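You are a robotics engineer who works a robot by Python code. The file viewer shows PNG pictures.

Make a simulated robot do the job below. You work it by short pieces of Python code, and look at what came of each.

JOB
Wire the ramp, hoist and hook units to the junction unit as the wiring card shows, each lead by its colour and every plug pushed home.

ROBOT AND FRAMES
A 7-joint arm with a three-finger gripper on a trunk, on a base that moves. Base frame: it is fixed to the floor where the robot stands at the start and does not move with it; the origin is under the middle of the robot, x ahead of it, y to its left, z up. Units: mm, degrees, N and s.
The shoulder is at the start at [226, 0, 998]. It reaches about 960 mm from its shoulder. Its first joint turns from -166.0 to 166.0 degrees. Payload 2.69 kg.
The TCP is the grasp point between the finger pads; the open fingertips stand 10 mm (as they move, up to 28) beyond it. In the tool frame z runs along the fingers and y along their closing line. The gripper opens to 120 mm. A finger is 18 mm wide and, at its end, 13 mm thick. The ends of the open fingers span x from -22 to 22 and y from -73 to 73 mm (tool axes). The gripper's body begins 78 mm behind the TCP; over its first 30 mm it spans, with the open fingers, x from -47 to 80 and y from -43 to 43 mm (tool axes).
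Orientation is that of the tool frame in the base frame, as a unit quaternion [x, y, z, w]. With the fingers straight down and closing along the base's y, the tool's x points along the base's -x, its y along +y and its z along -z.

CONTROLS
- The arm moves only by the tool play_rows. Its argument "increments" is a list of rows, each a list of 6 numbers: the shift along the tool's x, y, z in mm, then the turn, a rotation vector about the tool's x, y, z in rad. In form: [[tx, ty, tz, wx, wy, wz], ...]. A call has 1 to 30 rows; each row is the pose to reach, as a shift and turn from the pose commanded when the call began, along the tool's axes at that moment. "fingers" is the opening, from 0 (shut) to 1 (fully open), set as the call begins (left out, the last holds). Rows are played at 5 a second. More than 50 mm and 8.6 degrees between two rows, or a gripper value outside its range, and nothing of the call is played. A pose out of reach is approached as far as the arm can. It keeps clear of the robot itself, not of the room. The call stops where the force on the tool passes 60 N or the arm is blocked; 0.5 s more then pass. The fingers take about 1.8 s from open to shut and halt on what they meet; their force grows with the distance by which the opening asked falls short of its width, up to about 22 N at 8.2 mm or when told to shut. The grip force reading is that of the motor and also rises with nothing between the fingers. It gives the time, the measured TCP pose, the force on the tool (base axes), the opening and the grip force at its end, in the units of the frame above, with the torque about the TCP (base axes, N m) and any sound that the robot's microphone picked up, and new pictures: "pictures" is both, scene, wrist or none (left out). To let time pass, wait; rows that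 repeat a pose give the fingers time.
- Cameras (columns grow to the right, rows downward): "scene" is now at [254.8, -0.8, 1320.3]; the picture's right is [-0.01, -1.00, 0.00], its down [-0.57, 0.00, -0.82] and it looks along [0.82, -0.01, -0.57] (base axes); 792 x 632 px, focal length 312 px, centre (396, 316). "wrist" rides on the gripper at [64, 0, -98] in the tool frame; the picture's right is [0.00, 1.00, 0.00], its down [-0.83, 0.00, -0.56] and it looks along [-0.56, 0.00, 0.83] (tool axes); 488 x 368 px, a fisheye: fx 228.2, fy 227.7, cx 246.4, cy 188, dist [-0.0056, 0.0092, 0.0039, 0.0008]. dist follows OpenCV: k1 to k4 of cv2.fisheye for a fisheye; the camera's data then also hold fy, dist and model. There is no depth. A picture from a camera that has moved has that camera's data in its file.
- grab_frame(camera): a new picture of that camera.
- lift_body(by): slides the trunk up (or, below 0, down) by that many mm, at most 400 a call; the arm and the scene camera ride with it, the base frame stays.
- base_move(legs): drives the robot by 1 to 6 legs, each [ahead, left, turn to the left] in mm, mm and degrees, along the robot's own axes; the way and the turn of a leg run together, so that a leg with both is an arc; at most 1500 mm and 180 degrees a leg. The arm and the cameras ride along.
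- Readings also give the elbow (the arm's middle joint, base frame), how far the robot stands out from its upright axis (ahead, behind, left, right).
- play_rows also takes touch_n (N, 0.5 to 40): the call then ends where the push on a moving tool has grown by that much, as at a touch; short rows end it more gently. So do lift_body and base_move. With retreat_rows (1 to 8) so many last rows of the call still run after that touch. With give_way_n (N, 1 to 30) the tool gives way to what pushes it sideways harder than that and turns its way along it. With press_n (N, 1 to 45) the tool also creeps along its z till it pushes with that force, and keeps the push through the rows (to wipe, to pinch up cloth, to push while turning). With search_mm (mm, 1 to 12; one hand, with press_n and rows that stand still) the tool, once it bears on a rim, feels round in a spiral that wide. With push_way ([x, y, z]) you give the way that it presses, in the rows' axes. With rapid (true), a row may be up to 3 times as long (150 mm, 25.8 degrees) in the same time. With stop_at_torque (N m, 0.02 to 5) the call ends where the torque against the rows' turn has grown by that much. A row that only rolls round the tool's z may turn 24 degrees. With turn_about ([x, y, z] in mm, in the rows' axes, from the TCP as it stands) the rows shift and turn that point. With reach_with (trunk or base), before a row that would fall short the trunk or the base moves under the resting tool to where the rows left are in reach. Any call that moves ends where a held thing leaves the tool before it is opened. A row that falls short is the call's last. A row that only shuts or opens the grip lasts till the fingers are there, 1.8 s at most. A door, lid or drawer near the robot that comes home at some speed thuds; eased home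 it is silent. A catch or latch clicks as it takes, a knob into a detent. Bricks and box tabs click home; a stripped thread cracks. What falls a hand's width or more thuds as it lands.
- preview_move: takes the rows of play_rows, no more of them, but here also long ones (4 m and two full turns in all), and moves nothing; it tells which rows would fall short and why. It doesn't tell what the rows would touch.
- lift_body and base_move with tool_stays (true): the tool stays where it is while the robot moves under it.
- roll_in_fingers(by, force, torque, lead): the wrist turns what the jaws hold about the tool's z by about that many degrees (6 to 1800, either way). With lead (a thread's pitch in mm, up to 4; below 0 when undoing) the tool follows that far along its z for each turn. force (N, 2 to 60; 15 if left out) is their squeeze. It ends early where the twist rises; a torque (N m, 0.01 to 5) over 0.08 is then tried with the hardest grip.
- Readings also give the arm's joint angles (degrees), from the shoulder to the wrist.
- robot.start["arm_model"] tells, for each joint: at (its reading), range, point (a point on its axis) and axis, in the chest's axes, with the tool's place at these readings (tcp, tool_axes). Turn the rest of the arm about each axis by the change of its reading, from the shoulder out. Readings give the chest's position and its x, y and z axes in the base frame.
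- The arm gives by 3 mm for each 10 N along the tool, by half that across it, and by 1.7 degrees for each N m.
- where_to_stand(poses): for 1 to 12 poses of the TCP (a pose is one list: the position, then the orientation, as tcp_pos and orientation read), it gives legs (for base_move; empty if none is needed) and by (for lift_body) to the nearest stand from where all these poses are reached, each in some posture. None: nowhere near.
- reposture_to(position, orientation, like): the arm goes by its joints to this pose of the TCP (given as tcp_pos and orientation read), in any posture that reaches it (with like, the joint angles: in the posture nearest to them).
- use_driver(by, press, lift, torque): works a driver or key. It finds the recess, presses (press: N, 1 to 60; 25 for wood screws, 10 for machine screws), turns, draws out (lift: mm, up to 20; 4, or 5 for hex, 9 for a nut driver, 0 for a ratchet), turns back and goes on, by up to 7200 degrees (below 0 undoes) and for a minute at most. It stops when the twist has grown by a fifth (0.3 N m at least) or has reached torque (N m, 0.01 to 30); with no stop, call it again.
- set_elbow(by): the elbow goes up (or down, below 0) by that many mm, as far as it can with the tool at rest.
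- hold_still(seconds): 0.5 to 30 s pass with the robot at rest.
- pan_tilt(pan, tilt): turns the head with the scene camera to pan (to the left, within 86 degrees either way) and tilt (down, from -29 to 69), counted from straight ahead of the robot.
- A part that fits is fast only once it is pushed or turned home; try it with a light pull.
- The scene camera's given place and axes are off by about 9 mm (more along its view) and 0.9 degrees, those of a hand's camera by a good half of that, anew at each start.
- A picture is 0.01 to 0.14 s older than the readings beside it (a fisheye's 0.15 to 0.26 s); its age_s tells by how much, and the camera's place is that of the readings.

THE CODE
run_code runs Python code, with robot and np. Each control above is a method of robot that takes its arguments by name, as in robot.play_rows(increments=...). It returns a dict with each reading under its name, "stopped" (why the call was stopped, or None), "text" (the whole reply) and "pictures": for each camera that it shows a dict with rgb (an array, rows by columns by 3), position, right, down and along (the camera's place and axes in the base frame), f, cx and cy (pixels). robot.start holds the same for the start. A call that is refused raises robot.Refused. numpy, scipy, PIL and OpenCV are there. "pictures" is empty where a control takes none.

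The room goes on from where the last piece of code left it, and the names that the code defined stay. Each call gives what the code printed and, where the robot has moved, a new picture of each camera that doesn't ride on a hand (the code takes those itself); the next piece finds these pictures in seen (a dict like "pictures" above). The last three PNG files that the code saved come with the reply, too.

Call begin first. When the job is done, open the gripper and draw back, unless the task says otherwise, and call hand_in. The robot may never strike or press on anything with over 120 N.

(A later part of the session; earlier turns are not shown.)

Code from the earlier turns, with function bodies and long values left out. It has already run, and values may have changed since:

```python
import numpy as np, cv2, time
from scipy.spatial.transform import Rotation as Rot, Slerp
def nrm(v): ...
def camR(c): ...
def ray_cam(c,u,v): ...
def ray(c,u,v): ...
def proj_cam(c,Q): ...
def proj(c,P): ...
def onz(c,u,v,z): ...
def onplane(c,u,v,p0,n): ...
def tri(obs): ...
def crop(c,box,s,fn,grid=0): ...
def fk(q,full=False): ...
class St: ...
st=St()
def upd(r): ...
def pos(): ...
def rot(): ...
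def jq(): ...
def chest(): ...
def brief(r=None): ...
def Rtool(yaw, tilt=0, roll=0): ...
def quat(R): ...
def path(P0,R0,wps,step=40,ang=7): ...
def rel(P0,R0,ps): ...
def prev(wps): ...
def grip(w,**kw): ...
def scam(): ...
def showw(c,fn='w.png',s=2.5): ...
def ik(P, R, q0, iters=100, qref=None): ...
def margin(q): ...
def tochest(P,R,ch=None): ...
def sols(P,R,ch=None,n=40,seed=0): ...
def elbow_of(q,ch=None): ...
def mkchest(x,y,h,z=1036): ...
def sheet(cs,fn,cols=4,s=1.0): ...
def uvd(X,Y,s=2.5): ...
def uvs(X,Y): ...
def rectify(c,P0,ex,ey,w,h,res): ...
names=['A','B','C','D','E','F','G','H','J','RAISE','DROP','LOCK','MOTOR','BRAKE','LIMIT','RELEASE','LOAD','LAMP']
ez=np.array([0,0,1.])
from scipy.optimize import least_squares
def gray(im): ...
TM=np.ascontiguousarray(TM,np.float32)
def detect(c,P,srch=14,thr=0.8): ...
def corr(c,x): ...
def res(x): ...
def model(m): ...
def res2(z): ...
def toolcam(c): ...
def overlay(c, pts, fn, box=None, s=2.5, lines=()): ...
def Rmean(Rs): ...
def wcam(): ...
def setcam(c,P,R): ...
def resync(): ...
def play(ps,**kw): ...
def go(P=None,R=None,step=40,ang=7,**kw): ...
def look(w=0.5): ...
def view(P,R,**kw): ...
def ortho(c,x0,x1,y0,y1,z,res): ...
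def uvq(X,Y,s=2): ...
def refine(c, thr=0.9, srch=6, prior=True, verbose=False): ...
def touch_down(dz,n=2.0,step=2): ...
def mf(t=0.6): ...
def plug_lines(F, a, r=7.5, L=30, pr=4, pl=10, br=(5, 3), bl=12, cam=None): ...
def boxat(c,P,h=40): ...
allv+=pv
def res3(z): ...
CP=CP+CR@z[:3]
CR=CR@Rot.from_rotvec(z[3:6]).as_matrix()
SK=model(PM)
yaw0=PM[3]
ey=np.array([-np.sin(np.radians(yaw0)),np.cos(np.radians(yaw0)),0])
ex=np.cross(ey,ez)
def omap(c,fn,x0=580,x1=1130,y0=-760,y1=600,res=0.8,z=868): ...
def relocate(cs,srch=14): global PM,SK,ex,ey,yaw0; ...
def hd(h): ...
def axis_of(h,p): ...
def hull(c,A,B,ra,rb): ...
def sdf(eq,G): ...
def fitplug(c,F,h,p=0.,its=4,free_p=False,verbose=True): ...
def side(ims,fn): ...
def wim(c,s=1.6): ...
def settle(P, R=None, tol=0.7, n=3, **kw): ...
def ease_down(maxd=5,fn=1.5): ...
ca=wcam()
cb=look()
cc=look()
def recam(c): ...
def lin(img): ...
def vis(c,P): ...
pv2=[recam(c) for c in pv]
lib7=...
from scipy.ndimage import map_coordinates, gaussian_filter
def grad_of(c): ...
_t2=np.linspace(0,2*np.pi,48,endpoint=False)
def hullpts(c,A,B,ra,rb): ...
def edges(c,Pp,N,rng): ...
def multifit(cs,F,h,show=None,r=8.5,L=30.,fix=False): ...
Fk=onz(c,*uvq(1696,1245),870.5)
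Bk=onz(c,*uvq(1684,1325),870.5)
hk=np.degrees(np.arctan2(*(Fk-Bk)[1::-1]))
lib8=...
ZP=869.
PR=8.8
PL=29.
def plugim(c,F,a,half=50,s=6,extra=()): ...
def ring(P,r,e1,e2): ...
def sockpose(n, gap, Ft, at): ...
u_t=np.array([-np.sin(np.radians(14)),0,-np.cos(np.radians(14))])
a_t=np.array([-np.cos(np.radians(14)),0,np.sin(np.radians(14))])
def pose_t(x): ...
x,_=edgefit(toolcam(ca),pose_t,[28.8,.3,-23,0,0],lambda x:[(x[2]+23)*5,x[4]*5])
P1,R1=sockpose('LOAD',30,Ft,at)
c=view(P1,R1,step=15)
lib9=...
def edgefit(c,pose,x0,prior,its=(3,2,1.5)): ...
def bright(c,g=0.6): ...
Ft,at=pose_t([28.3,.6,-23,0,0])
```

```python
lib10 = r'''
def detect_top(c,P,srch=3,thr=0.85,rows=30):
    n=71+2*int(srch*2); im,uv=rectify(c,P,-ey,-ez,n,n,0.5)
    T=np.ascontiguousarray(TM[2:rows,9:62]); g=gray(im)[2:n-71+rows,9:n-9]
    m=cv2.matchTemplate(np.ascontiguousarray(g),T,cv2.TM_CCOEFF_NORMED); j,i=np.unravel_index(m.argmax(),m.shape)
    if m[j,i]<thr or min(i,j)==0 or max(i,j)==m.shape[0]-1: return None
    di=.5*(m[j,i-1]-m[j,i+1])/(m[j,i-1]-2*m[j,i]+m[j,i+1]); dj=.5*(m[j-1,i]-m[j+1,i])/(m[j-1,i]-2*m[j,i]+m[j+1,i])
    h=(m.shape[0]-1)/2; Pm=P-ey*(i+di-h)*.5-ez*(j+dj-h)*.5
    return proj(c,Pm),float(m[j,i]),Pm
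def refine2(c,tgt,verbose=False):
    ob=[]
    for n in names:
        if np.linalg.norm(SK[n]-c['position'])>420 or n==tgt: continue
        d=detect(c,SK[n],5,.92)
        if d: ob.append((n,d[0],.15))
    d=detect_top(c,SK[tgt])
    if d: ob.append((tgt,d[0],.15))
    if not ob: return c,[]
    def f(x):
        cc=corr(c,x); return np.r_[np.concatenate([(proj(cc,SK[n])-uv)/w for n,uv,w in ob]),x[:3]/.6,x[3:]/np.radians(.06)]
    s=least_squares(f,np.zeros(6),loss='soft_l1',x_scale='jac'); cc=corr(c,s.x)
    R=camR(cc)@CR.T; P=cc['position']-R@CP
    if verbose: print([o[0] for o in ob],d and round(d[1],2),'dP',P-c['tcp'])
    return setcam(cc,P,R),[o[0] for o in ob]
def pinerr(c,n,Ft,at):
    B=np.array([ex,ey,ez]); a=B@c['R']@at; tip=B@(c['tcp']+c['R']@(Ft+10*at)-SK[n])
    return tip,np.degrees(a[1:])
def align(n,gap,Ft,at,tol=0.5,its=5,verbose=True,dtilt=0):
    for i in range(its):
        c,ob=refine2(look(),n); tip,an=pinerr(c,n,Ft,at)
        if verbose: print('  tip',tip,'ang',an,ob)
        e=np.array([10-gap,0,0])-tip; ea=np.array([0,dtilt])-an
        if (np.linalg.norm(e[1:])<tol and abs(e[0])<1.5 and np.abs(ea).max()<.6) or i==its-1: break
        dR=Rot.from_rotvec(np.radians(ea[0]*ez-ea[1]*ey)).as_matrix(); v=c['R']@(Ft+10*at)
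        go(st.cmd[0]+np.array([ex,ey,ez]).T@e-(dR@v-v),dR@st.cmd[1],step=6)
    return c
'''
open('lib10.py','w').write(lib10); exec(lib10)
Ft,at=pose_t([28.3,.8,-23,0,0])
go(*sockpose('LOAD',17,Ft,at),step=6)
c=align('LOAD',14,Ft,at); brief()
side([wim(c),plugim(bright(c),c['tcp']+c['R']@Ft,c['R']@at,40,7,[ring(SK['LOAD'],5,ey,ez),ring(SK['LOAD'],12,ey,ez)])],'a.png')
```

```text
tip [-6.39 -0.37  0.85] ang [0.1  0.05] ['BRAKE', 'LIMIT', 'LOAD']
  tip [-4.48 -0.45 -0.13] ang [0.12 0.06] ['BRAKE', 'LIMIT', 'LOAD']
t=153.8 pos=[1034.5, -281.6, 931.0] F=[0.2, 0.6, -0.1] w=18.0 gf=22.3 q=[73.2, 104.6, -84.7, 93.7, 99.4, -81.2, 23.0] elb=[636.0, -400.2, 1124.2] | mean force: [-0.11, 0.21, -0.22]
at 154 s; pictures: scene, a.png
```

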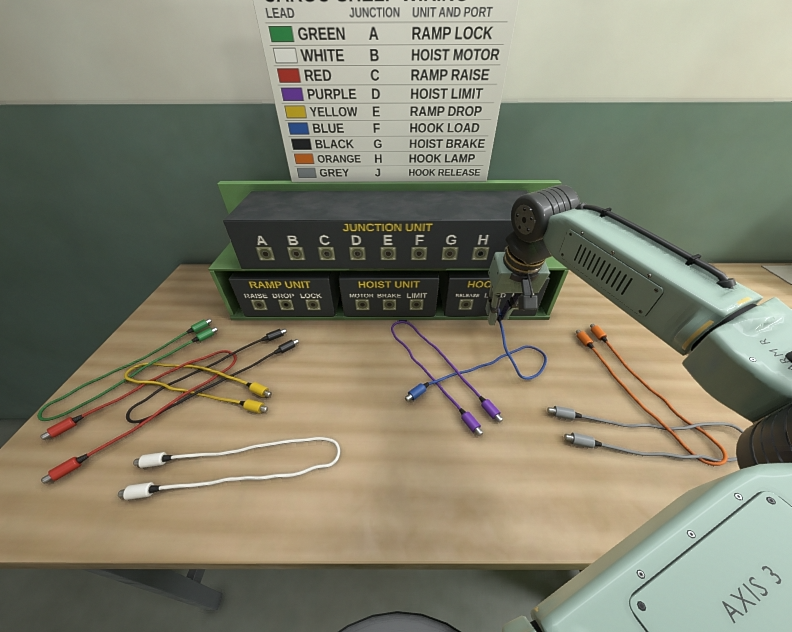

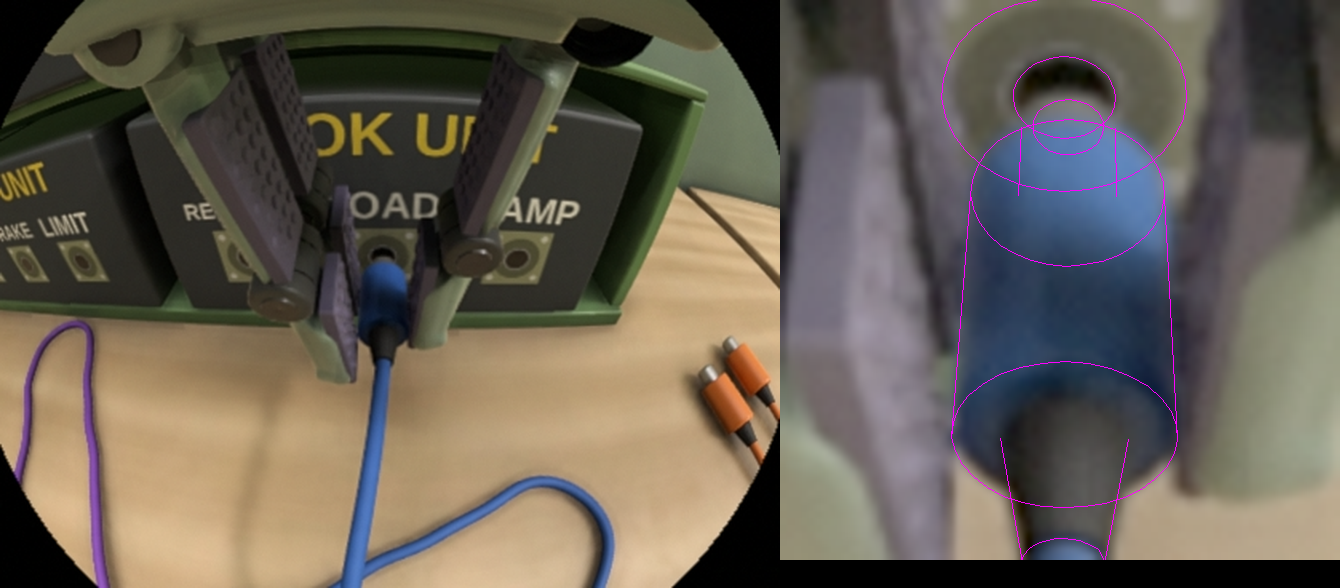

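```python
def extra(r):
    known=set(robot.start.keys())|{'mean force',"joints allow a turn about the tool's z of"}
    return {k:r[k] for k in r if k not in known}
def stepin(n,d,Ft,at):
    r=go(st.cmd[0]+d*ex); e1=extra(r); r=upd(robot.hold_still(seconds=.5)); F_=np.array([ex,ey,ez])@r['mean force']; e1.update(extra(r))
    c,ob=refine2(wcam(),n); tip,an=pinerr(c,n,Ft,at)
    print('  tip',tip,'ang',an,'F',F_,'T',r['wrist_torque'],'w',r['grip_width'],e1 or '')
    return c,tip,F_,e1
for i in range(9):
    c,tip,F_,e=stepin('LOAD',2,Ft,at)
    if np.linalg.norm(F_)>6: break
side([wim(c),plugim(bright(c),c['tcp']+c['R']@Ft,c['R']@at,40,7,[ring(SK['LOAD'],5,ey,ez),ring(SK['LOAD'],12,ey,ez)])],'a.png')
```

```text
tip [-2.65 -0.47 -0.12] ang [0.08 0.1 ] F [-0.5  -0.   -0.22] T [0.0, 0.01, 0.01] w 18.0 
  tip [-0.85 -0.49 -0.25] ang [0.04 0.1 ] F [-0.2  -0.3  -0.32] T [-0.01, 0.01, -0.02] w 18.0 
  tip [ 0.57 -0.65  0.42] ang [0.14 0.22] F [-1.7   0.79  2.66] T [0.02, -0.03, -0.01] w 18.0 
  tip [ 1.81 -0.39  0.19] ang [0.21 0.12] F [-3.34  2.54  2.13] T [0.04, 0.03, 0.05] w 18.0 
  tip [ 3.47 -0.34  0.4 ] ang [0.07 0.03] F [-4.88  0.65  2.08] T [0.0, 0.03, 0.03] w 18.0 
  tip [ 5.04 -0.26  0.27] ang [-0.02 -0.4 ] F [-8.3  -0.33  2.11] T [-0.01, 0.13, -0.02] w 18.0
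at 160 s; pictures: scene, a.png
```

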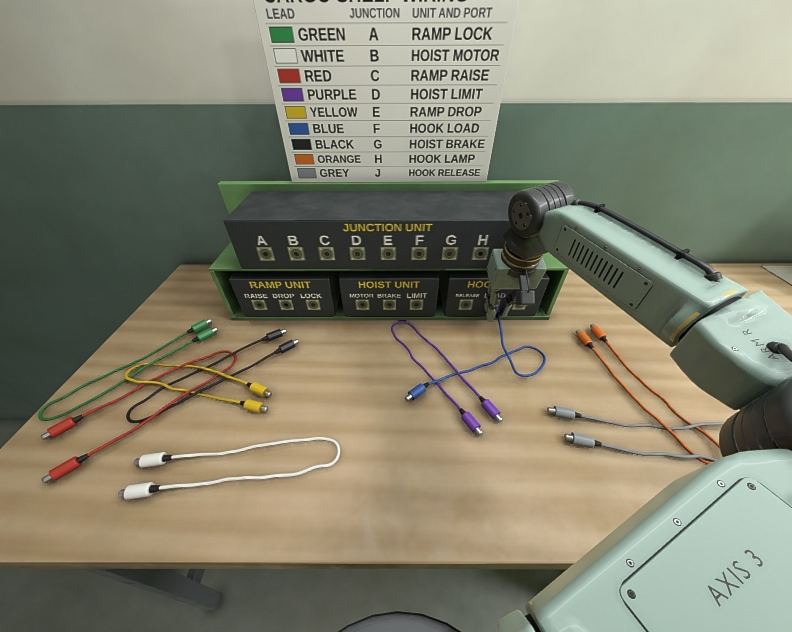

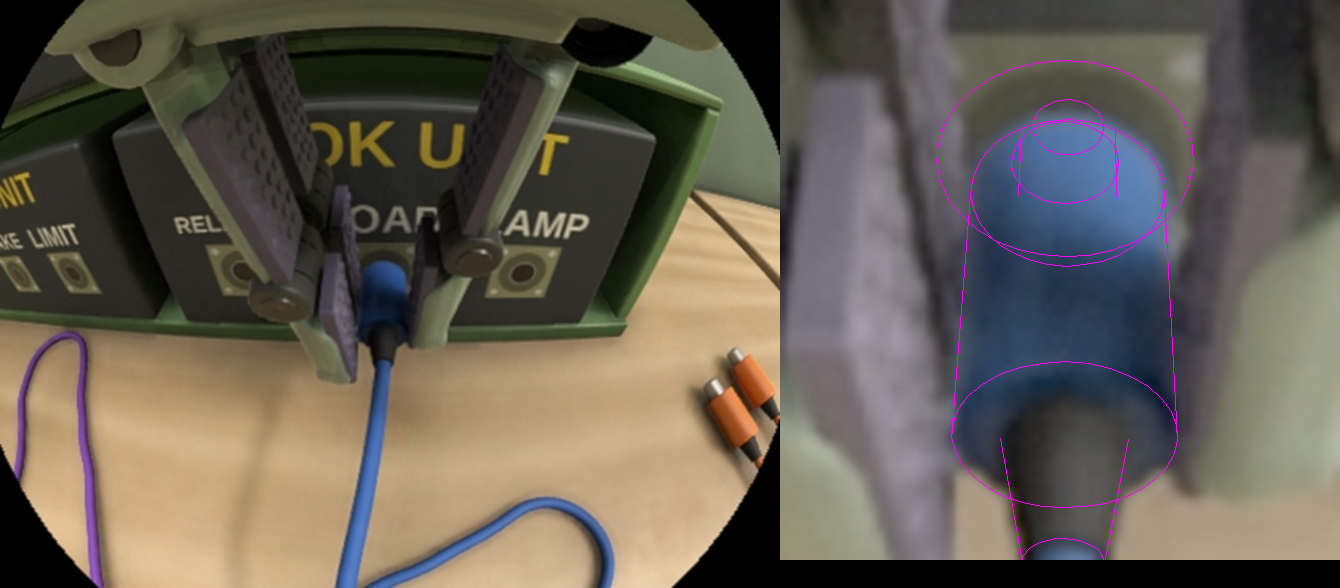

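```python
go(st.cmd[0]+0.5*ez)
for i in range(8):
    c,tip,F_,e=stepin('LOAD',1.5,Ft,at)
    if np.linalg.norm(F_)>19: break
side([wim(c),plugim(bright(c),c['tcp']+c['R']@Ft,c['R']@at,40,7,[ring(SK['LOAD'],5,ey,ez),ring(SK['LOAD'],12,ey,ez)])],'a.png')
```

```text
tip [ 5.45 -0.45  0.03] ang [-0.04 -0.72] F [-10.1    0.86   0.42] T [0.06, 0.2, 0.0] w 18.0 
  tip [ 5.9  -0.43  0.28] ang [ 0.   -0.79] F [-10.53   0.61   1.07] T [0.04, 0.21, 0.03] w 18.0 
  tip [ 6.4  -0.17 -0.09] ang [-0.08 -0.96] F [-13.42   0.74   0.8 ] T [0.0, 0.3, 0.01] w 18.0 
  tip [ 9.58 -0.21  0.07] ang [-0.07 -0.76] F [-10.2    0.22   0.56] T [-0.03, 0.19, 0.02] w 18.0 {'heard': 'snap'}
  tip [10.09 -0.18  0.03] ang [-0.1  -0.79] F [-12.93   0.33   0.94] T [0.04, 0.22, 0.05] w 18.0 
OFF by 6.0 mm 0.7 deg , tilt: [-0.1, 40.1]
  tip [10.1  -0.15  0.03] ang [-0.09 -0.89] F [-14.62   0.2    1.1 ] T [0.0, 0.28, 0.0] w 18.0 
OFF by 7.0 mm 1.3 deg , tilt: [-0.1, 40.1]
  tip [10.51 -0.05 -0.41] ang [ 0.15 -1.39] F [-22.09   2.71   0.27] T [0.05, 0.42, 0.07] w 18.0
at 167 s; pictures: scene, a.png
```

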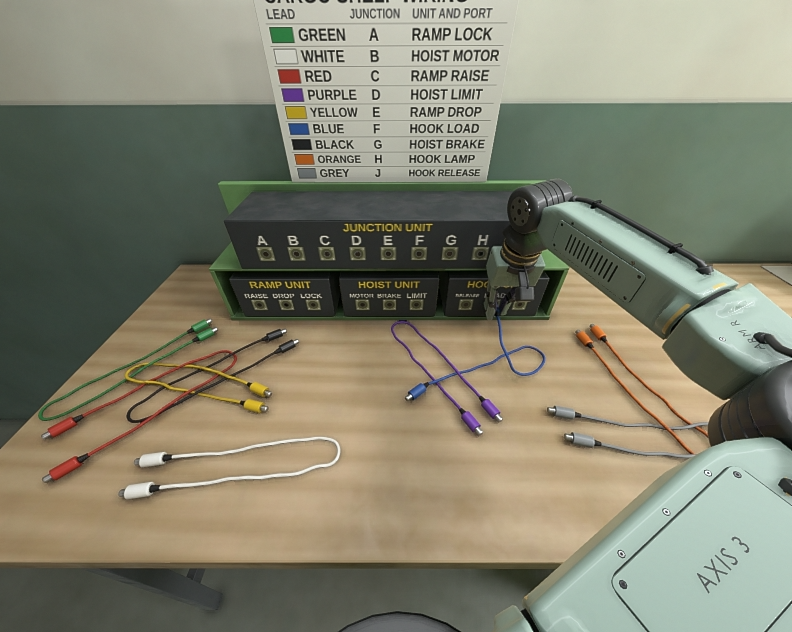

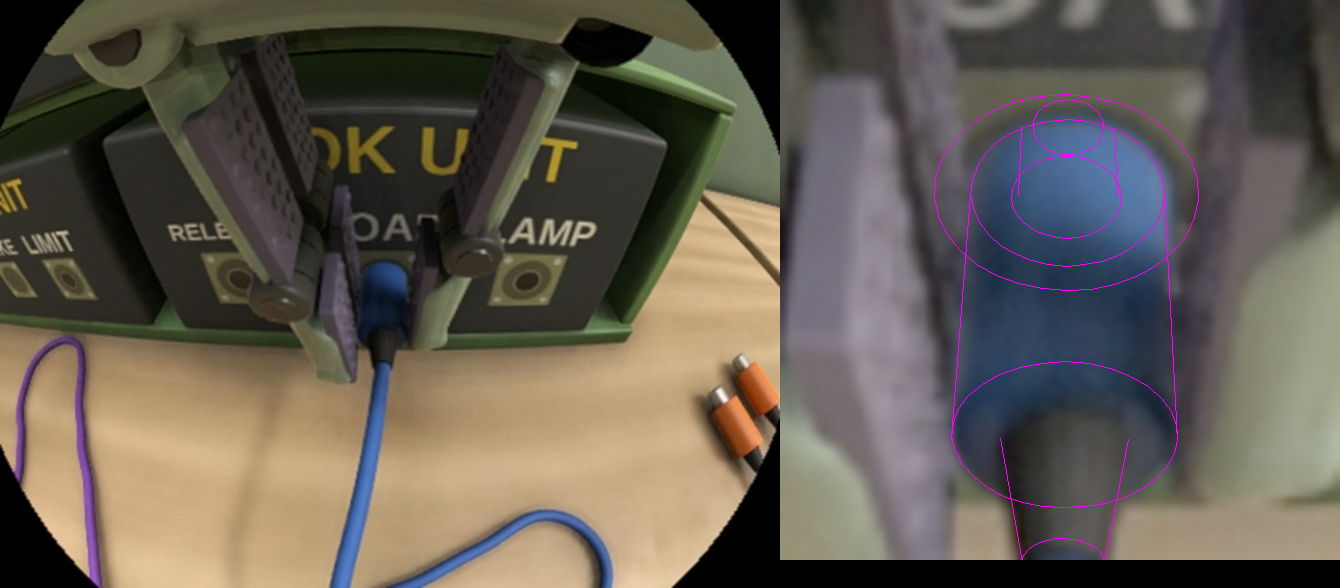

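```python
def unload(F_):
    for i in range(4):
        if abs(F_[0])<4: break
        go(st.cmd[0]+ex*F_[0]*0.3); F_=np.array([ex,ey,ez])@mf(.5); print('  unload',F_)
unload(F_)
grip(34); brief()
go(st.cmd[0]-12*ex+35*ez,step=10)
c=view(st.cmd[0]-40*ex+20*ez+50*ey,Rtool(-20,14),fingers=.8); c,_=refine(c)
side([wim(c),plugim(bright(c),SK['LOAD'],ex,40,7,[ring(SK['LOAD'],12,ey,ez)])],'a.png')
```

```text
unload [-4.37  1.91 -0.3 ]
  unload [-0.25  2.5  -0.56]
t=169.2 pos=[1049.8, -281.0, 930.2] F=[-1.4, 0.0, -0.2] w=34.1 gf=0.0 q=[70.6, 104.7, -85.6, 90.0, 99.5, -81.5, 22.2] elb=[652.7, -394.3, 1123.2] | mean force: [-0.49, 0.04, 0.15] | joints allow a turn about the tool's z of: [150.0, -190.0]
at 172 s; pictures: scene, a.png
```

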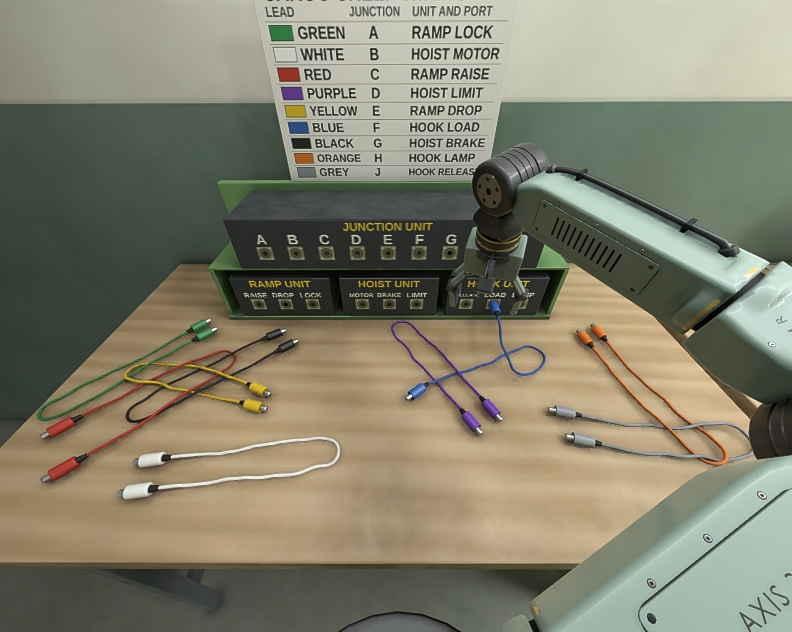

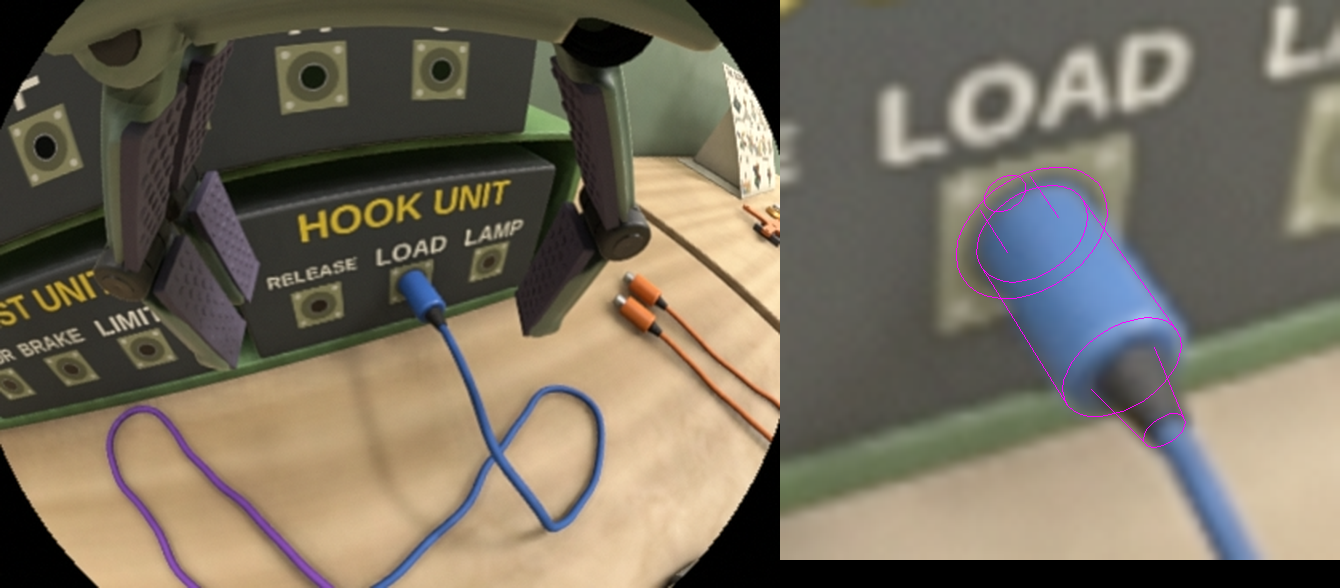

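```python
go((930,-350,1020),Rtool(-20,0),fingers=1.0)
c1=view((830,-500,1010),Rtool(0,-10)); brief()
omap(c1,'a.png',730,1100,-680,-300,0.35,867)
```

```text
t=175.5 pos=[831.0, -501.1, 1011.2] F=[0.6, -0.4, -0.3] w=119.8 gf=0.1 q=[91.6, 110.5, -82.2, 77.9, 107.4, -111.4, -7.8] elb=[529.6, -425.9, 1159.1] | mean force: [-0.42, 0.26, -0.05]
at 176 s; pictures: scene, a.png
```

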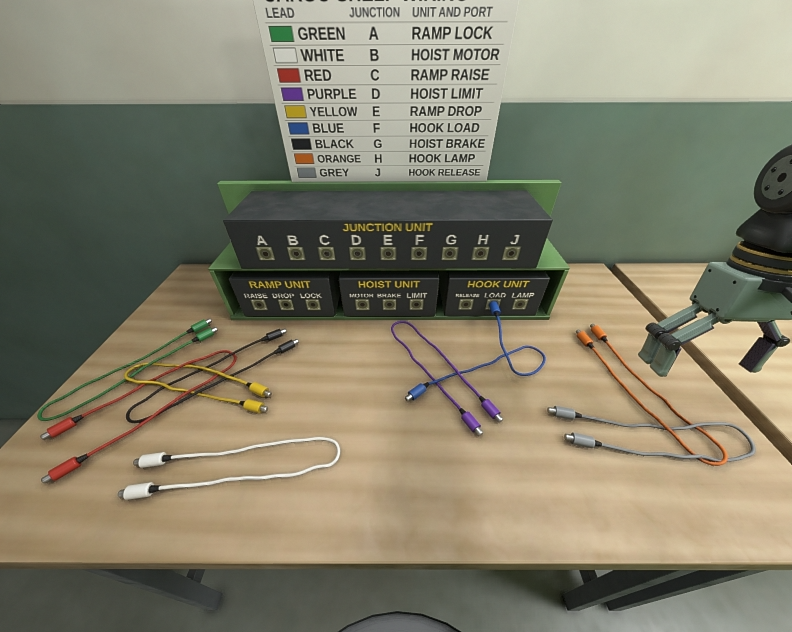

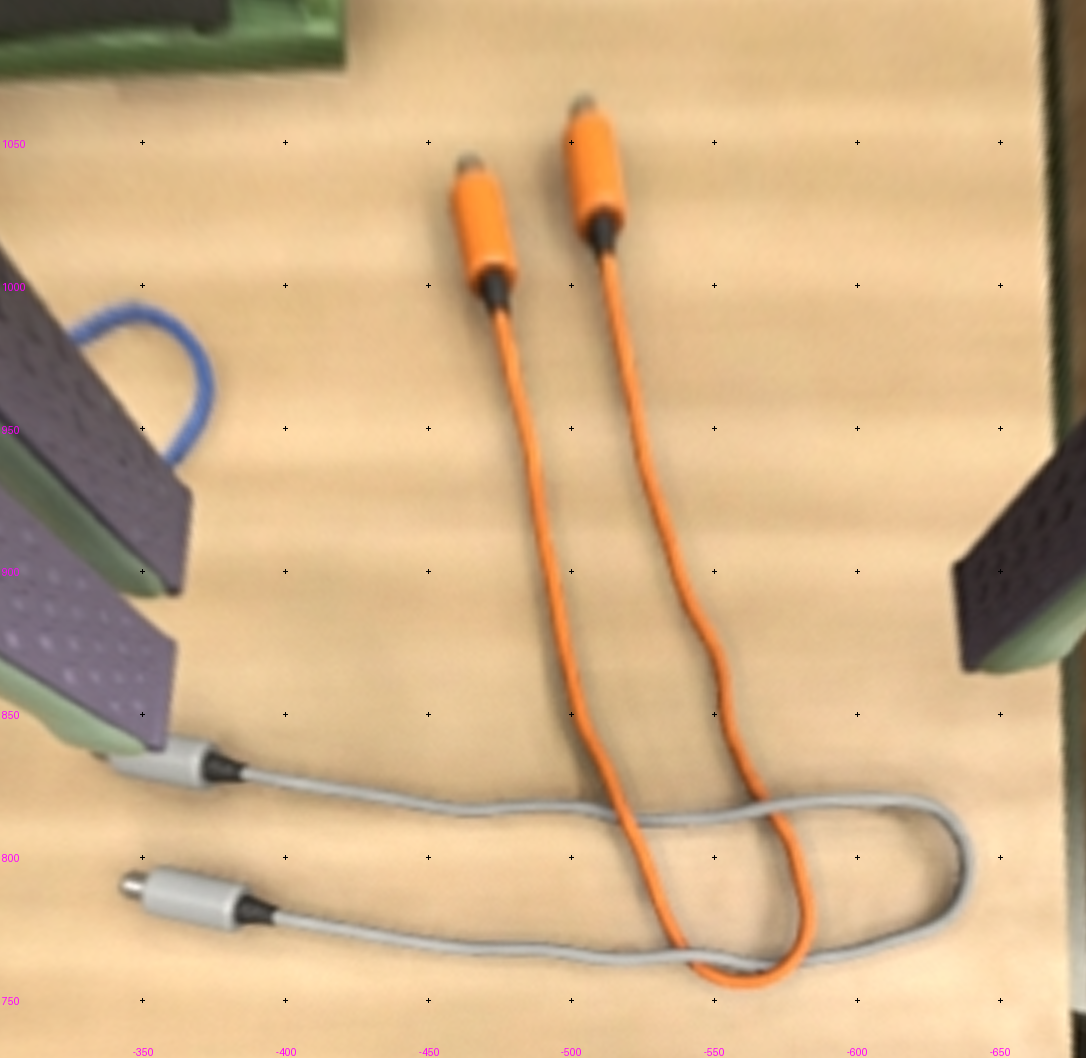

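```python
lib11 = r'''
TH=14; SF=29.6; ZC=892.2
def fit_table(c,F,h,region=True):
    F=np.array([F[0],F[1],ZP],float)
    if region: F,h=fitplug(c,F,h,verbose=False)
    C=F-15*hd(h)
    pose=lambda x:(C+np.array([x[0],x[1],0])+15*hd(h+x[2]),hd(h+x[2]))
    x,err=edgefit(c,pose,[0,0,0,-.3],lambda x:[x[2]*.05],its=(2.5,1.5) if region else (3,2,1.5))
    print('  plug',pose(x)[0],'h %.1f dil %.2f err %.2f'%(h+x[2],x[3],err))
    return pose(x)[0],h+x[2],err
def yawnow():
    v=-st.cmd[1][:,0]; return np.degrees(np.arctan2(v[1],v[0]))
def wrap(a): return (a+180)%360-180
def fly(wps,step=35,ang=7.5,**kw):
    # waypoints (P,yaw[,tilt]); yaw is unwrapped, taken against st.yaw
    y0=st.yaw+wrap(yawnow()-st.yaw); P0=st.cmd[0]; ps=[]; t0=np.degrees(np.arcsin(np.clip(-st.cmd[1][2,0],-1,1)))
    for w in wps:
        P1=np.asarray(w[0],float); y1=w[1]; t1=w[2] if len(w)>2 else TH
        n=max(1,int(np.ceil(np.linalg.norm(P1-P0)/step)),int(np.ceil(np.hypot(y1-y0,t1-t0)/ang)))
        ps+=[(P0+(P1-P0)*i/n,Rtool(y0+(y1-y0)*i/n,t0+(t1-t0)*i/n)) for i in range(1,n+1)]
        P0,y0,t0=P1,y1,t1
    st.yaw=y0
    if kw.pop('check',True):
        k=max(1,int(np.ceil(len(ps)/28))); sub=ps[k-1::k]+[ps[-1]]
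        if max(Rot.from_matrix(st.cmd[1].T@R).magnitude() for P,R in sub)<3.0:
            r=robot.preview_move(increments=rel(*st.cmd,sub)); 
            if 'short' in r['text'] and not r['text'].lower().startswith(('no ','all')): print('PREVIEW:',r['text'])
    return play(ps,**kw)
def hover(F,h,via=(),z=58,region=True,fn='a.png',w=30):
    F=np.array([F[0],F[1],ZP],float); P=F-SF*hd(h)+[0,0,z]
    fly(list(via)+[(P+[0,0,35],h),(P,h)],fingers=w/120); c=look(); F,h2,err=fit_table(c,F,h,region)
    st.F,st.h=F,h2; st.yaw=h2; st.chov=c; print('  q',jq(),'elb',st.r['elbow'])
    side([wim(c,1.3),plugim(bright(c,.8),F,hd(h2),48,5)],fn)
    return err
def fit_hand(c,x0,hw=20):
    x,err=edgefit(toolcam(c),pose_t,x0,lambda x:[(x[2]-x0[2])*hw,(x[4]-x0[4])*20,x[3]*1.0,(x[1]-.8)*1.0],its=(2,1.5))
    print('  in hand',x,'err %.2f'%err); return x
def pick(lift=30):
    F,h=st.F,st.h
    c=settle(F-SF*hd(h)+[0,0,899-ZP],Rtool(h,TH),step=12,tol=.9,n=2)
    F,h,err=fit_table(c,F,h,False); e=F-SF*hd(h)-c['tcp']; e[2]=0
    if np.linalg.norm(e)>4.5 or abs(wrap(h-st.h))>8: print('plug not where expected',e); side([wim(c,1.3),plugim(bright(c,.8),F,hd(h),48,5)],'a.png'); return False
    dR=Rot.from_euler('z',h-st.h,degrees=True).as_matrix()
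    go(st.cmd[0]+e+[0,0,ZC+2.5-c['tcp'][2]],dR@st.cmd[1],step=2.5); F_=mf(.5); n=0
    while F_[2]<1.5 and n<6:
        go(st.cmd[0]-[0,0,1.2]); F_=mf(.5); n+=1
    ca=wcam(); print('  contact',F_,'z %.1f'%ca['tcp'][2])
    if F_[2]<1.5 or F_[2]>12 or ca['tcp'][2]>ZC+2.2:
        print('odd contact'); side([wim(ca,1.3),plugim(bright(ca,.8),F,hd(h),48,5)],'a.png'); return False
    return close_lift(ca,lift)
def close_lift(ca,lift=30,hz=-23.):
    x=edgefit(toolcam(ca),pose_t,[SF,.3,hz,0,0,-.3],lambda x:[(x[2]-hz)*20,x[4]*20],its=(3,2,1.5))[0]; print('  before',x)
    grip(21); grip(0); grip(0); w=st.r['grip_width']
    go(st.cmd[0]+[0,0,lift],step=8); c=look(); print('  width',w,st.r['grip_width'],'F',st.r['mean force'])
    x[1]=.8; x[3]=0; st.x0=x.copy(); st.x=fit_hand(c,x); st.clift=c
    side([plugim(toolcam(bright(k,.7)),*pose_t(st.x),45,5) for k in (ca,c)],'a.png')
    return 17<st.r['grip_width']<19
def carry(n,via=(),yaw=None,gap=32):
    Ft,at=pose_t(st.x); P1,R1=sockpose(n,gap,Ft,at); y=yaw0 if yaw is None else yaw
    fly(list(via)+[(P1-25*ex+[0,0,12],y)],step=25,ang=6)
    c=view(P1,R1,step=12); st.yaw=yaw0; print('  F',st.r['mean force'],'w',st.r['grip_width'],'q',jq(),'elb',st.r['elbow'])
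    x=fit_hand(c,st.x); st.xc=x; st.ccar=c
    side([wim(c,1.3),plugim(toolcam(bright(c,.7)),*pose_t(st.x),48,5)],'b.png')
    return abs(x[0]-st.x[0])<1.3 and np.linalg.norm(st.r['mean force'])<3
def insert(n,dz=0.25,dy=-0.2,dt=0.6):
    Ft,at=pose_t(st.x); Ft=Ft-dz*u_t-np.array([0,dy,0])
    go(*sockpose(n,17,Ft,at),step=8)
    align(n,14,Ft,at,tol=.6,verbose=False,dtilt=dt); snap=False
    for d in [3.5,2.5,2.5,2.5,2,2,2,1.5,1.5,1.5,1.5,1.5]:
        c,tip,F_,e=stepin(n,d,Ft,at)
        if 'snap' in str(e): snap=True; break
        if np.linalg.norm(F_)>20 or (tip[0]<2.2 and F_[0]<-7) or np.linalg.norm(F_[1:])>9: break
        if np.linalg.norm(F_[1:])>2.0: go(st.cmd[0]+np.clip(F_[1]*.15,-.8,.8)*ey+np.clip(F_[2]*.2,-.8,.8)*ez)
    if snap and F_[0]>-9: c,tip,F_,e=stepin(n,1.5,Ft,at)
    st.Fl=F_; unload(F_)
    if not snap: print('NO SNAP'); side([wim(c,1.3),plugim(bright(c,.7),c['tcp']+c['R']@Ft,c['R']@at,48,5,[ring(SK[n],12,ey,ez)])],'b.png')
    return snap
def release(n):
    grip(33); go(st.cmd[0]-12*ex+32*ez,step=10); c=view(st.cmd[0]-30*ex+15*ez,None); c,_=refine2(c,n)
    side([wim(c,1.3),plugim(bright(c,.7),SK[n],ex,48,5,[ring(SK[n],12,ey,ez)])],'b.png'); st.done.append(n)
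def play(ps,**kw):
    i=0; r=None
    while i<len(ps):
        P0,R0=st.cmd; j=i
        while j<len(ps) and j-i<30 and (j==i or Rot.from_matrix(R0.T@ps[j][1]).magnitude()<2.9): j+=1
        r=upd(robot.play_rows(increments=rel(P0,R0,ps[i:j]),**kw))
        st.cmd=ps[j-1]
        if 'heard' in r and r['heard']!='snap': print('HEARD',r['heard'])
        e=np.linalg.norm(pos()-st.cmd[0]); ea=np.degrees(Rot.from_matrix(rot().T@st.cmd[1]).magnitude())
        if r['stopped']:
            print('STOP:',r['stopped']); resync()
            if 'touch_n' not in kw: raise RuntimeError('stopped')
            return r
        if e>12 or ea>3:
            print('OFF by %.1f mm %.1f deg'%(e,ea), r['text']); resync(); raise RuntimeError('off')
        i=j
    return r
'''
open('lib11.py','w').write(lib11); exec(lib11)
st.yaw=0; st.done=['LOAD']
print(robot.preview_move(increments=[[0,0,-5,0,0,0]]))
hover((1033,-466),10)
```

```text
{'stopped': None, 'text': 'every row is in reach', 'every row is in reach': '', 'pictures': {}}
  plug [1029.75 -464.83  869.  ] h 12.3 dil -0.16 err 0.14
  q [ 80.9  98.8 -81.8  73.8  99.  -86.5 -12.7] elb [594.2, -425.2, 1087.8]
at 178 s; pictures: scene, a.png
```

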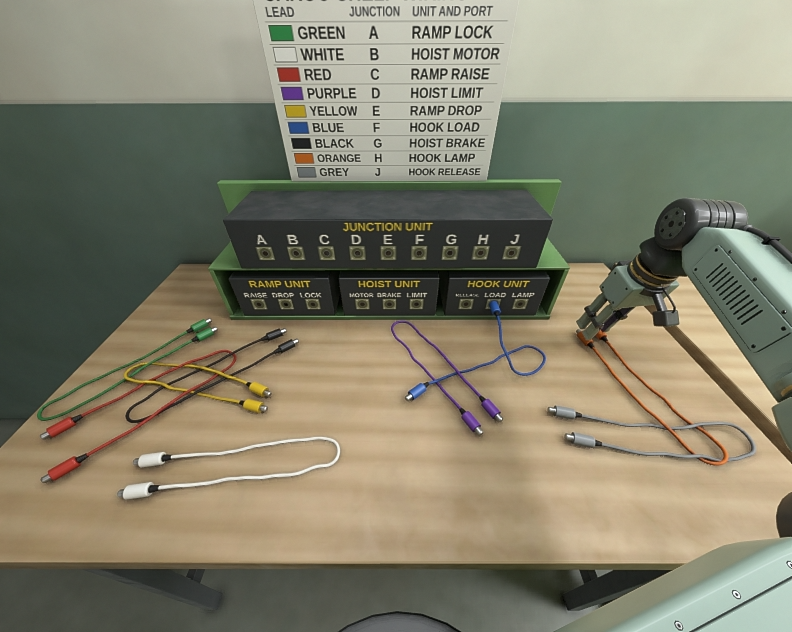

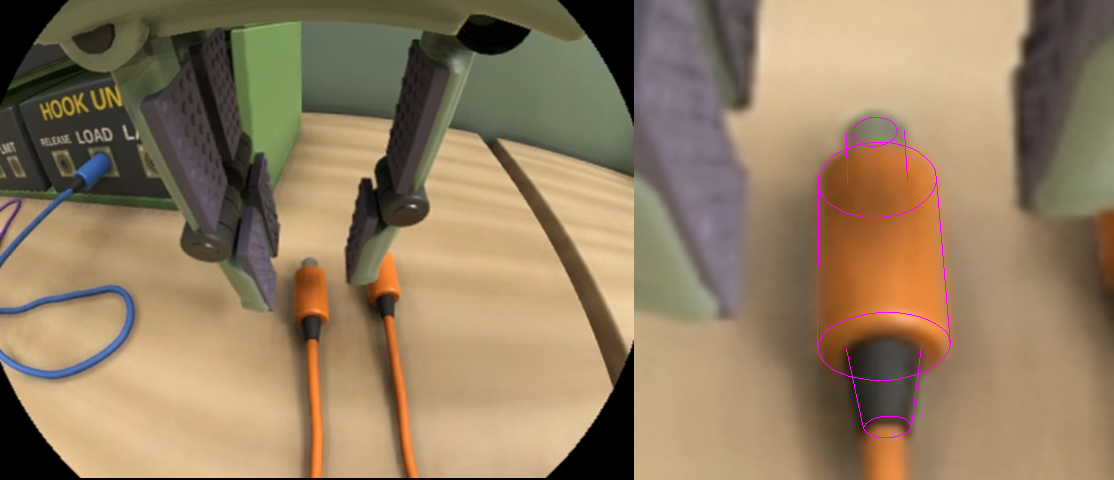

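```python
ok=pick()
if ok: print(carry('LAMP',via=[((985,-420,960),12)]))
```

```text
plug [1029.86 -465.37  869.  ] h 11.5 dil 0.13 err 0.25
  contact [0.51 0.07 2.29] z 892.9
  before [ 28.66  -0.29 -23.     1.25  -0.    -0.35]
  width 17.5 17.5 F [-0.08, 0.05, -0.13]
  in hand [ 29.73   0.81 -23.    -0.22  -0.    -0.18] err 0.20
  F [-0.13, -0.26, -0.01] w 17.5 q [ 78.2 101.3 -82.4  91.1  97.8 -83.6  15.3] elb [611.5, -418.3, 1103.0]
  in hand [ 29.82   0.5  -23.    -0.55  -0.    -0.04] err 0.26
True
at 191 s; pictures: scene, a.png, b.png
```

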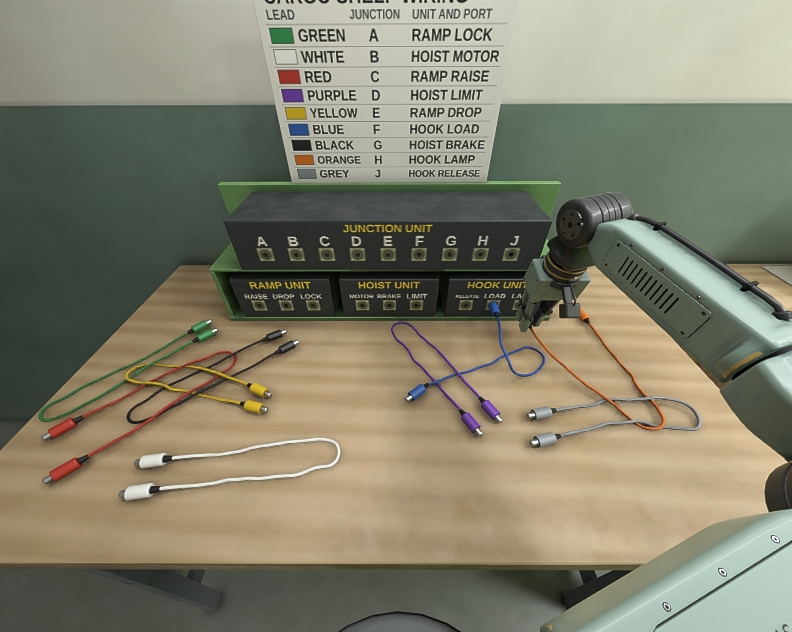

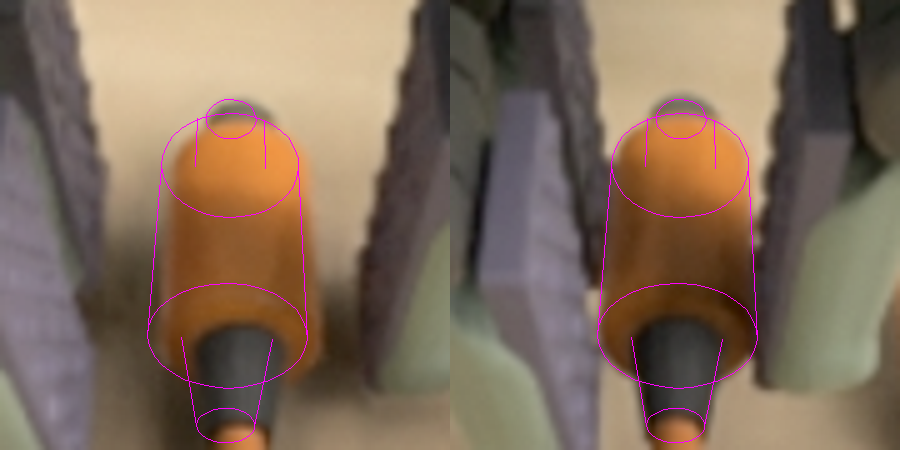

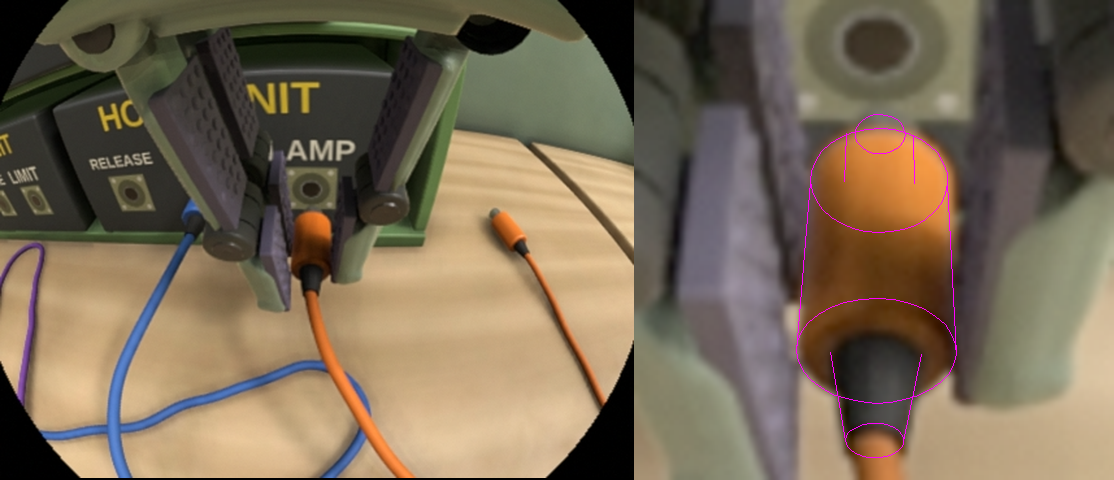

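```python
if insert('LAMP'):
    release('LAMP')
    go((930,-330,1020),Rtool(0,0),fingers=1.0); c1=view((850,-400,1020),Rtool(0,-5)); st.yaw=0
    omap(c1,'a.png',760,1100,-620,-200,0.5,868)
```

```text
tip [-0.65 -0.07  0.82] ang [0.07 0.46] F [-0.2  -0.09 -1.27] T [-0.03, 0.03, 0.01] w 17.5 
  tip [1.7  0.5  0.45] ang [0.2  0.42] F [-3.97  0.73 -0.17] T [0.02, 0.11, 0.04] w 17.5 
  tip [3.21 0.52 0.47] ang [0.19 0.34] F [-4.33  0.47 -0.62] T [-0.01, 0.08, 0.05] w 17.5 
  tip [3.53 0.22 0.7 ] ang [-0.06  0.16] F [-7.3  -0.68  0.15] T [-0.05, 0.14, -0.04] w 17.5 
  tip [4.58 0.08 0.74] ang [ 0.09 -0.13] F [-10.83   0.42   0.14] T [0.02, 0.25, 0.05] w 17.5 
  tip [7.08 0.27 0.74] ang [0.15 0.06] F [-11.68   1.11   0.95] T [-0.01, 0.15, 0.05] w 17.5 
  tip [9.32 0.42 0.52] ang [0.09 0.1 ] F [-10.47   0.81   1.46] T [0.02, 0.19, 0.05] w 17.5 {'heard': 'snap'}
  unload [-3.29  0.2   0.38]
at 208 s; pictures: scene, b.png, a.png
```

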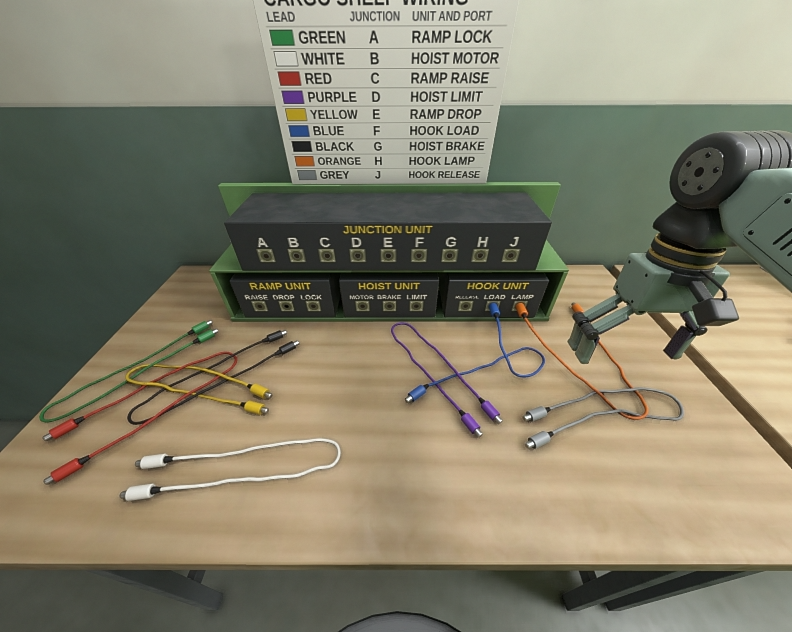

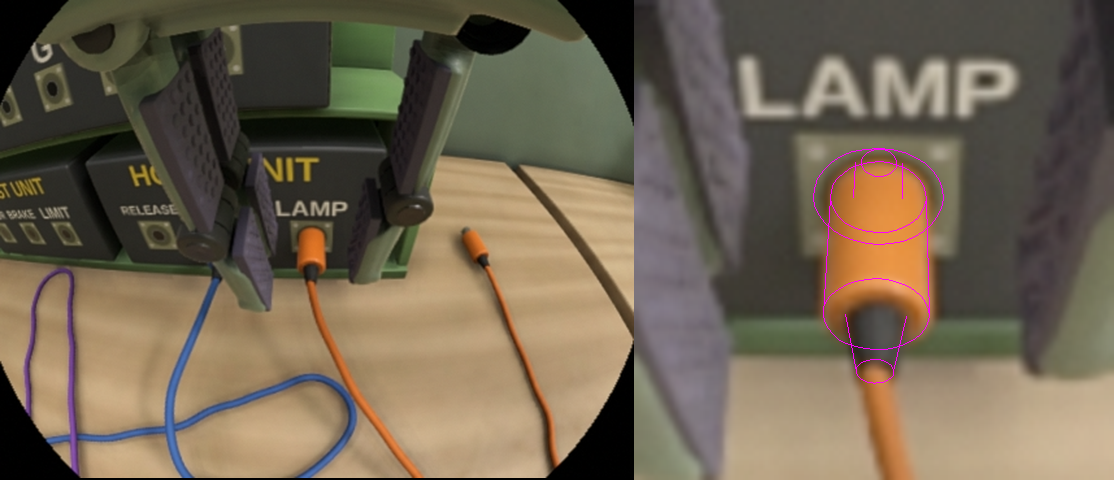

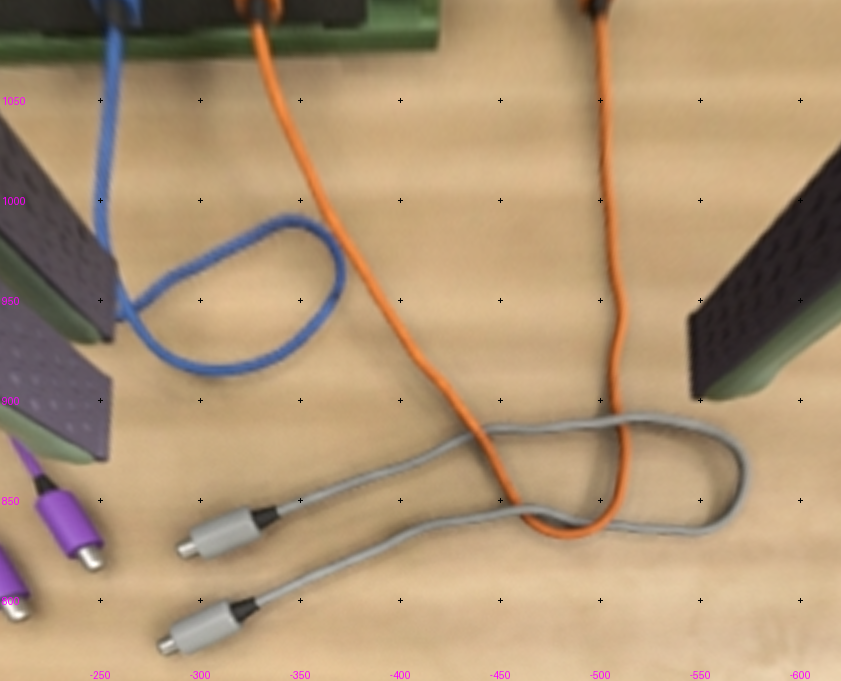

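```python
def feas(P,h,ch=None,tilt=TH,show=4):
    ss=[q for q in sols(P,Rtool(h,tilt),ch,50) if q[5]<0 and q[2]<0 and elbow_of(q,ch)[2]>1010]
    ss.sort(key=lambda q:-min(margin(q)[[0,2,3,4,5,6]].min(),margin(q)[1]+8))
    return [q.round(0).tolist() for q in ss[:show]]
Fp=np.array([826,-245,ZP]); P=Fp-SF*hd(-150)+[0,0,25]
for b in [(258,-100),(258,0),(200,0),(258,60),(258,-200)]:
    print(b,feas(P,-150,mkchest(*b,3.2,1030),show=2))
```

```text
(258, -100) [[79.0, 106.0, -86.0, 116.0, 109.0, -101.0, -169.0], [77.0, 94.0, -78.0, 116.0, 102.0, -113.0, -166.0]]
(258, 0) [[86.0, 120.0, -98.0, 109.0, 115.0, -88.0, 170.0], [86.0, 117.0, -96.0, 109.0, 112.0, -91.0, 172.0]]
(200, 0) [[76.0, 117.0, -101.0, 97.0, 114.0, -91.0, 169.0], [77.0, 108.0, -92.0, 97.0, 105.0, -100.0, 172.0]]
(258, 60) [[89.0, 111.0, -94.0, 102.0, 107.0, -96.0, 164.0], [89.0, 107.0, -90.0, 102.0, 103.0, -100.0, 165.0]]
(258, -200) [[67.0, 108.0, -86.0, 119.0, 114.0, -97.0, -155.0], [64.0, 91.0, -76.0, 119.0, 105.0, -114.0, -149.0]]
at 208 s; pictures: none, as the robot has not moved
```

```python
def drive(a,l,t=0):
    r=upd(robot.base_move(legs=[[a,l,t]])); print(r['robot x, y, heading'],r['stopped'],r['trunk travel left (down, up)']); upd(robot.hold_still(seconds=.5)); resync()
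fly([((900,-150,1020),0)],fingers=30/120)
drive(5,-100)
hover(Fp,210,via=[((880,-240,1000),100)])
```

```text
[272.7, -198.8, 3.0] None [-611.0, 3.0]
  plug [ 825.94 -243.75  869.  ] h 211.1 dil -0.39 err 0.18
  q [  68.   106.1  -79.7  119.4  115.3 -103.4 -153.4] elb [673.5, -480.4, 1141.5]
at 219 s; pictures: scene, a.png
```

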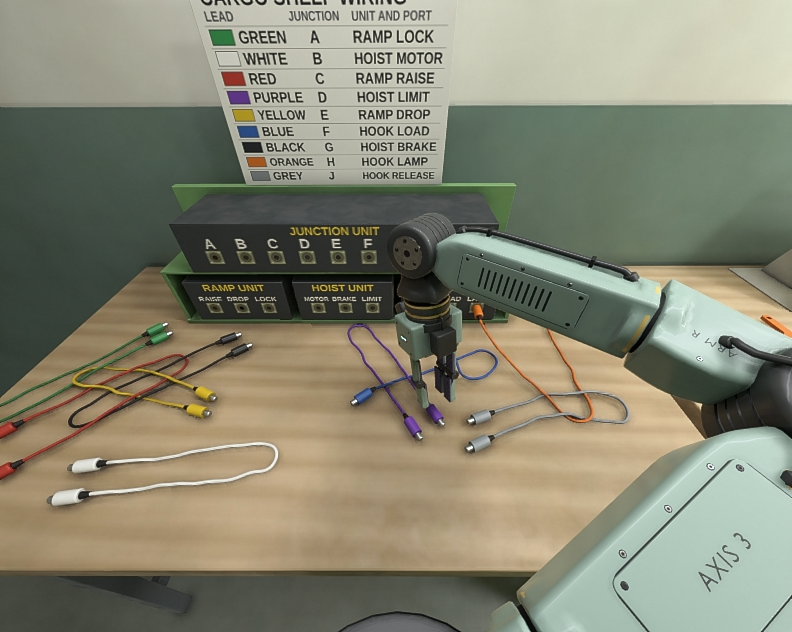

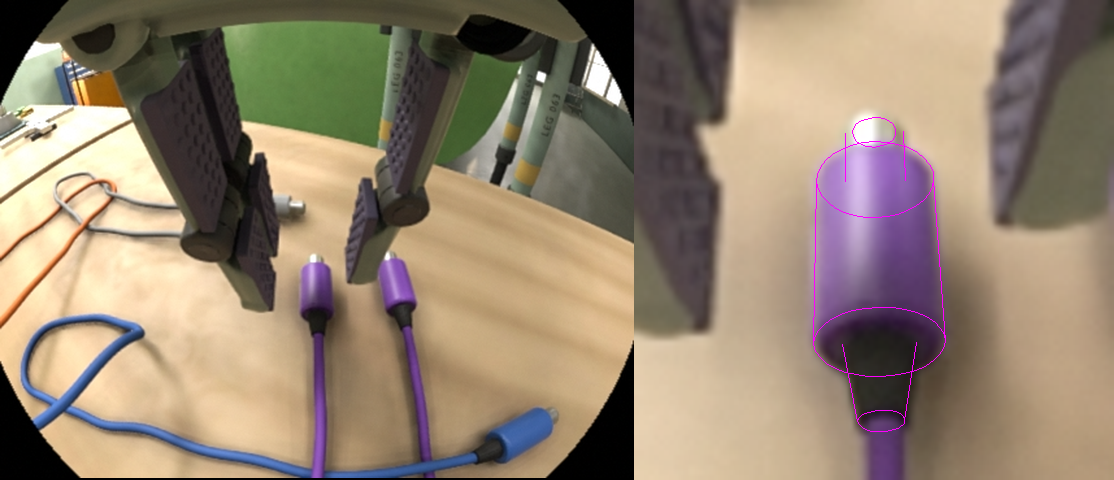

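```python
ok=pick()
if ok: print(carry('LIMIT',via=[((865,-210,975),190),((890,-130,985),90),((950,-112,965),10)]))
```

```text
plug [ 825.89 -243.32  869.  ] h 210.2 dil -0.36 err 0.18
  contact [-0.11 -0.53  2.48] z 892.2
  before [ 28.9   -0.14 -23.    -0.8   -0.    -0.39]
  width 17.9 17.9 F [0.02, 0.59, -0.25]
  in hand [ 30.41   1.15 -23.    -0.44  -0.     0.01] err 0.27
  F [-0.14, 0.14, -0.21] w 18.4 q [ 50.6 106.7 -83.4 108.4  95.6 -83.7  60. ] elb [754.6, -412.4, 1140.9]
  in hand [ 30.45   0.96 -23.     0.28  -0.    -0.18] err 0.24
True
at 240 s; pictures: scene, a.png, b.png
```

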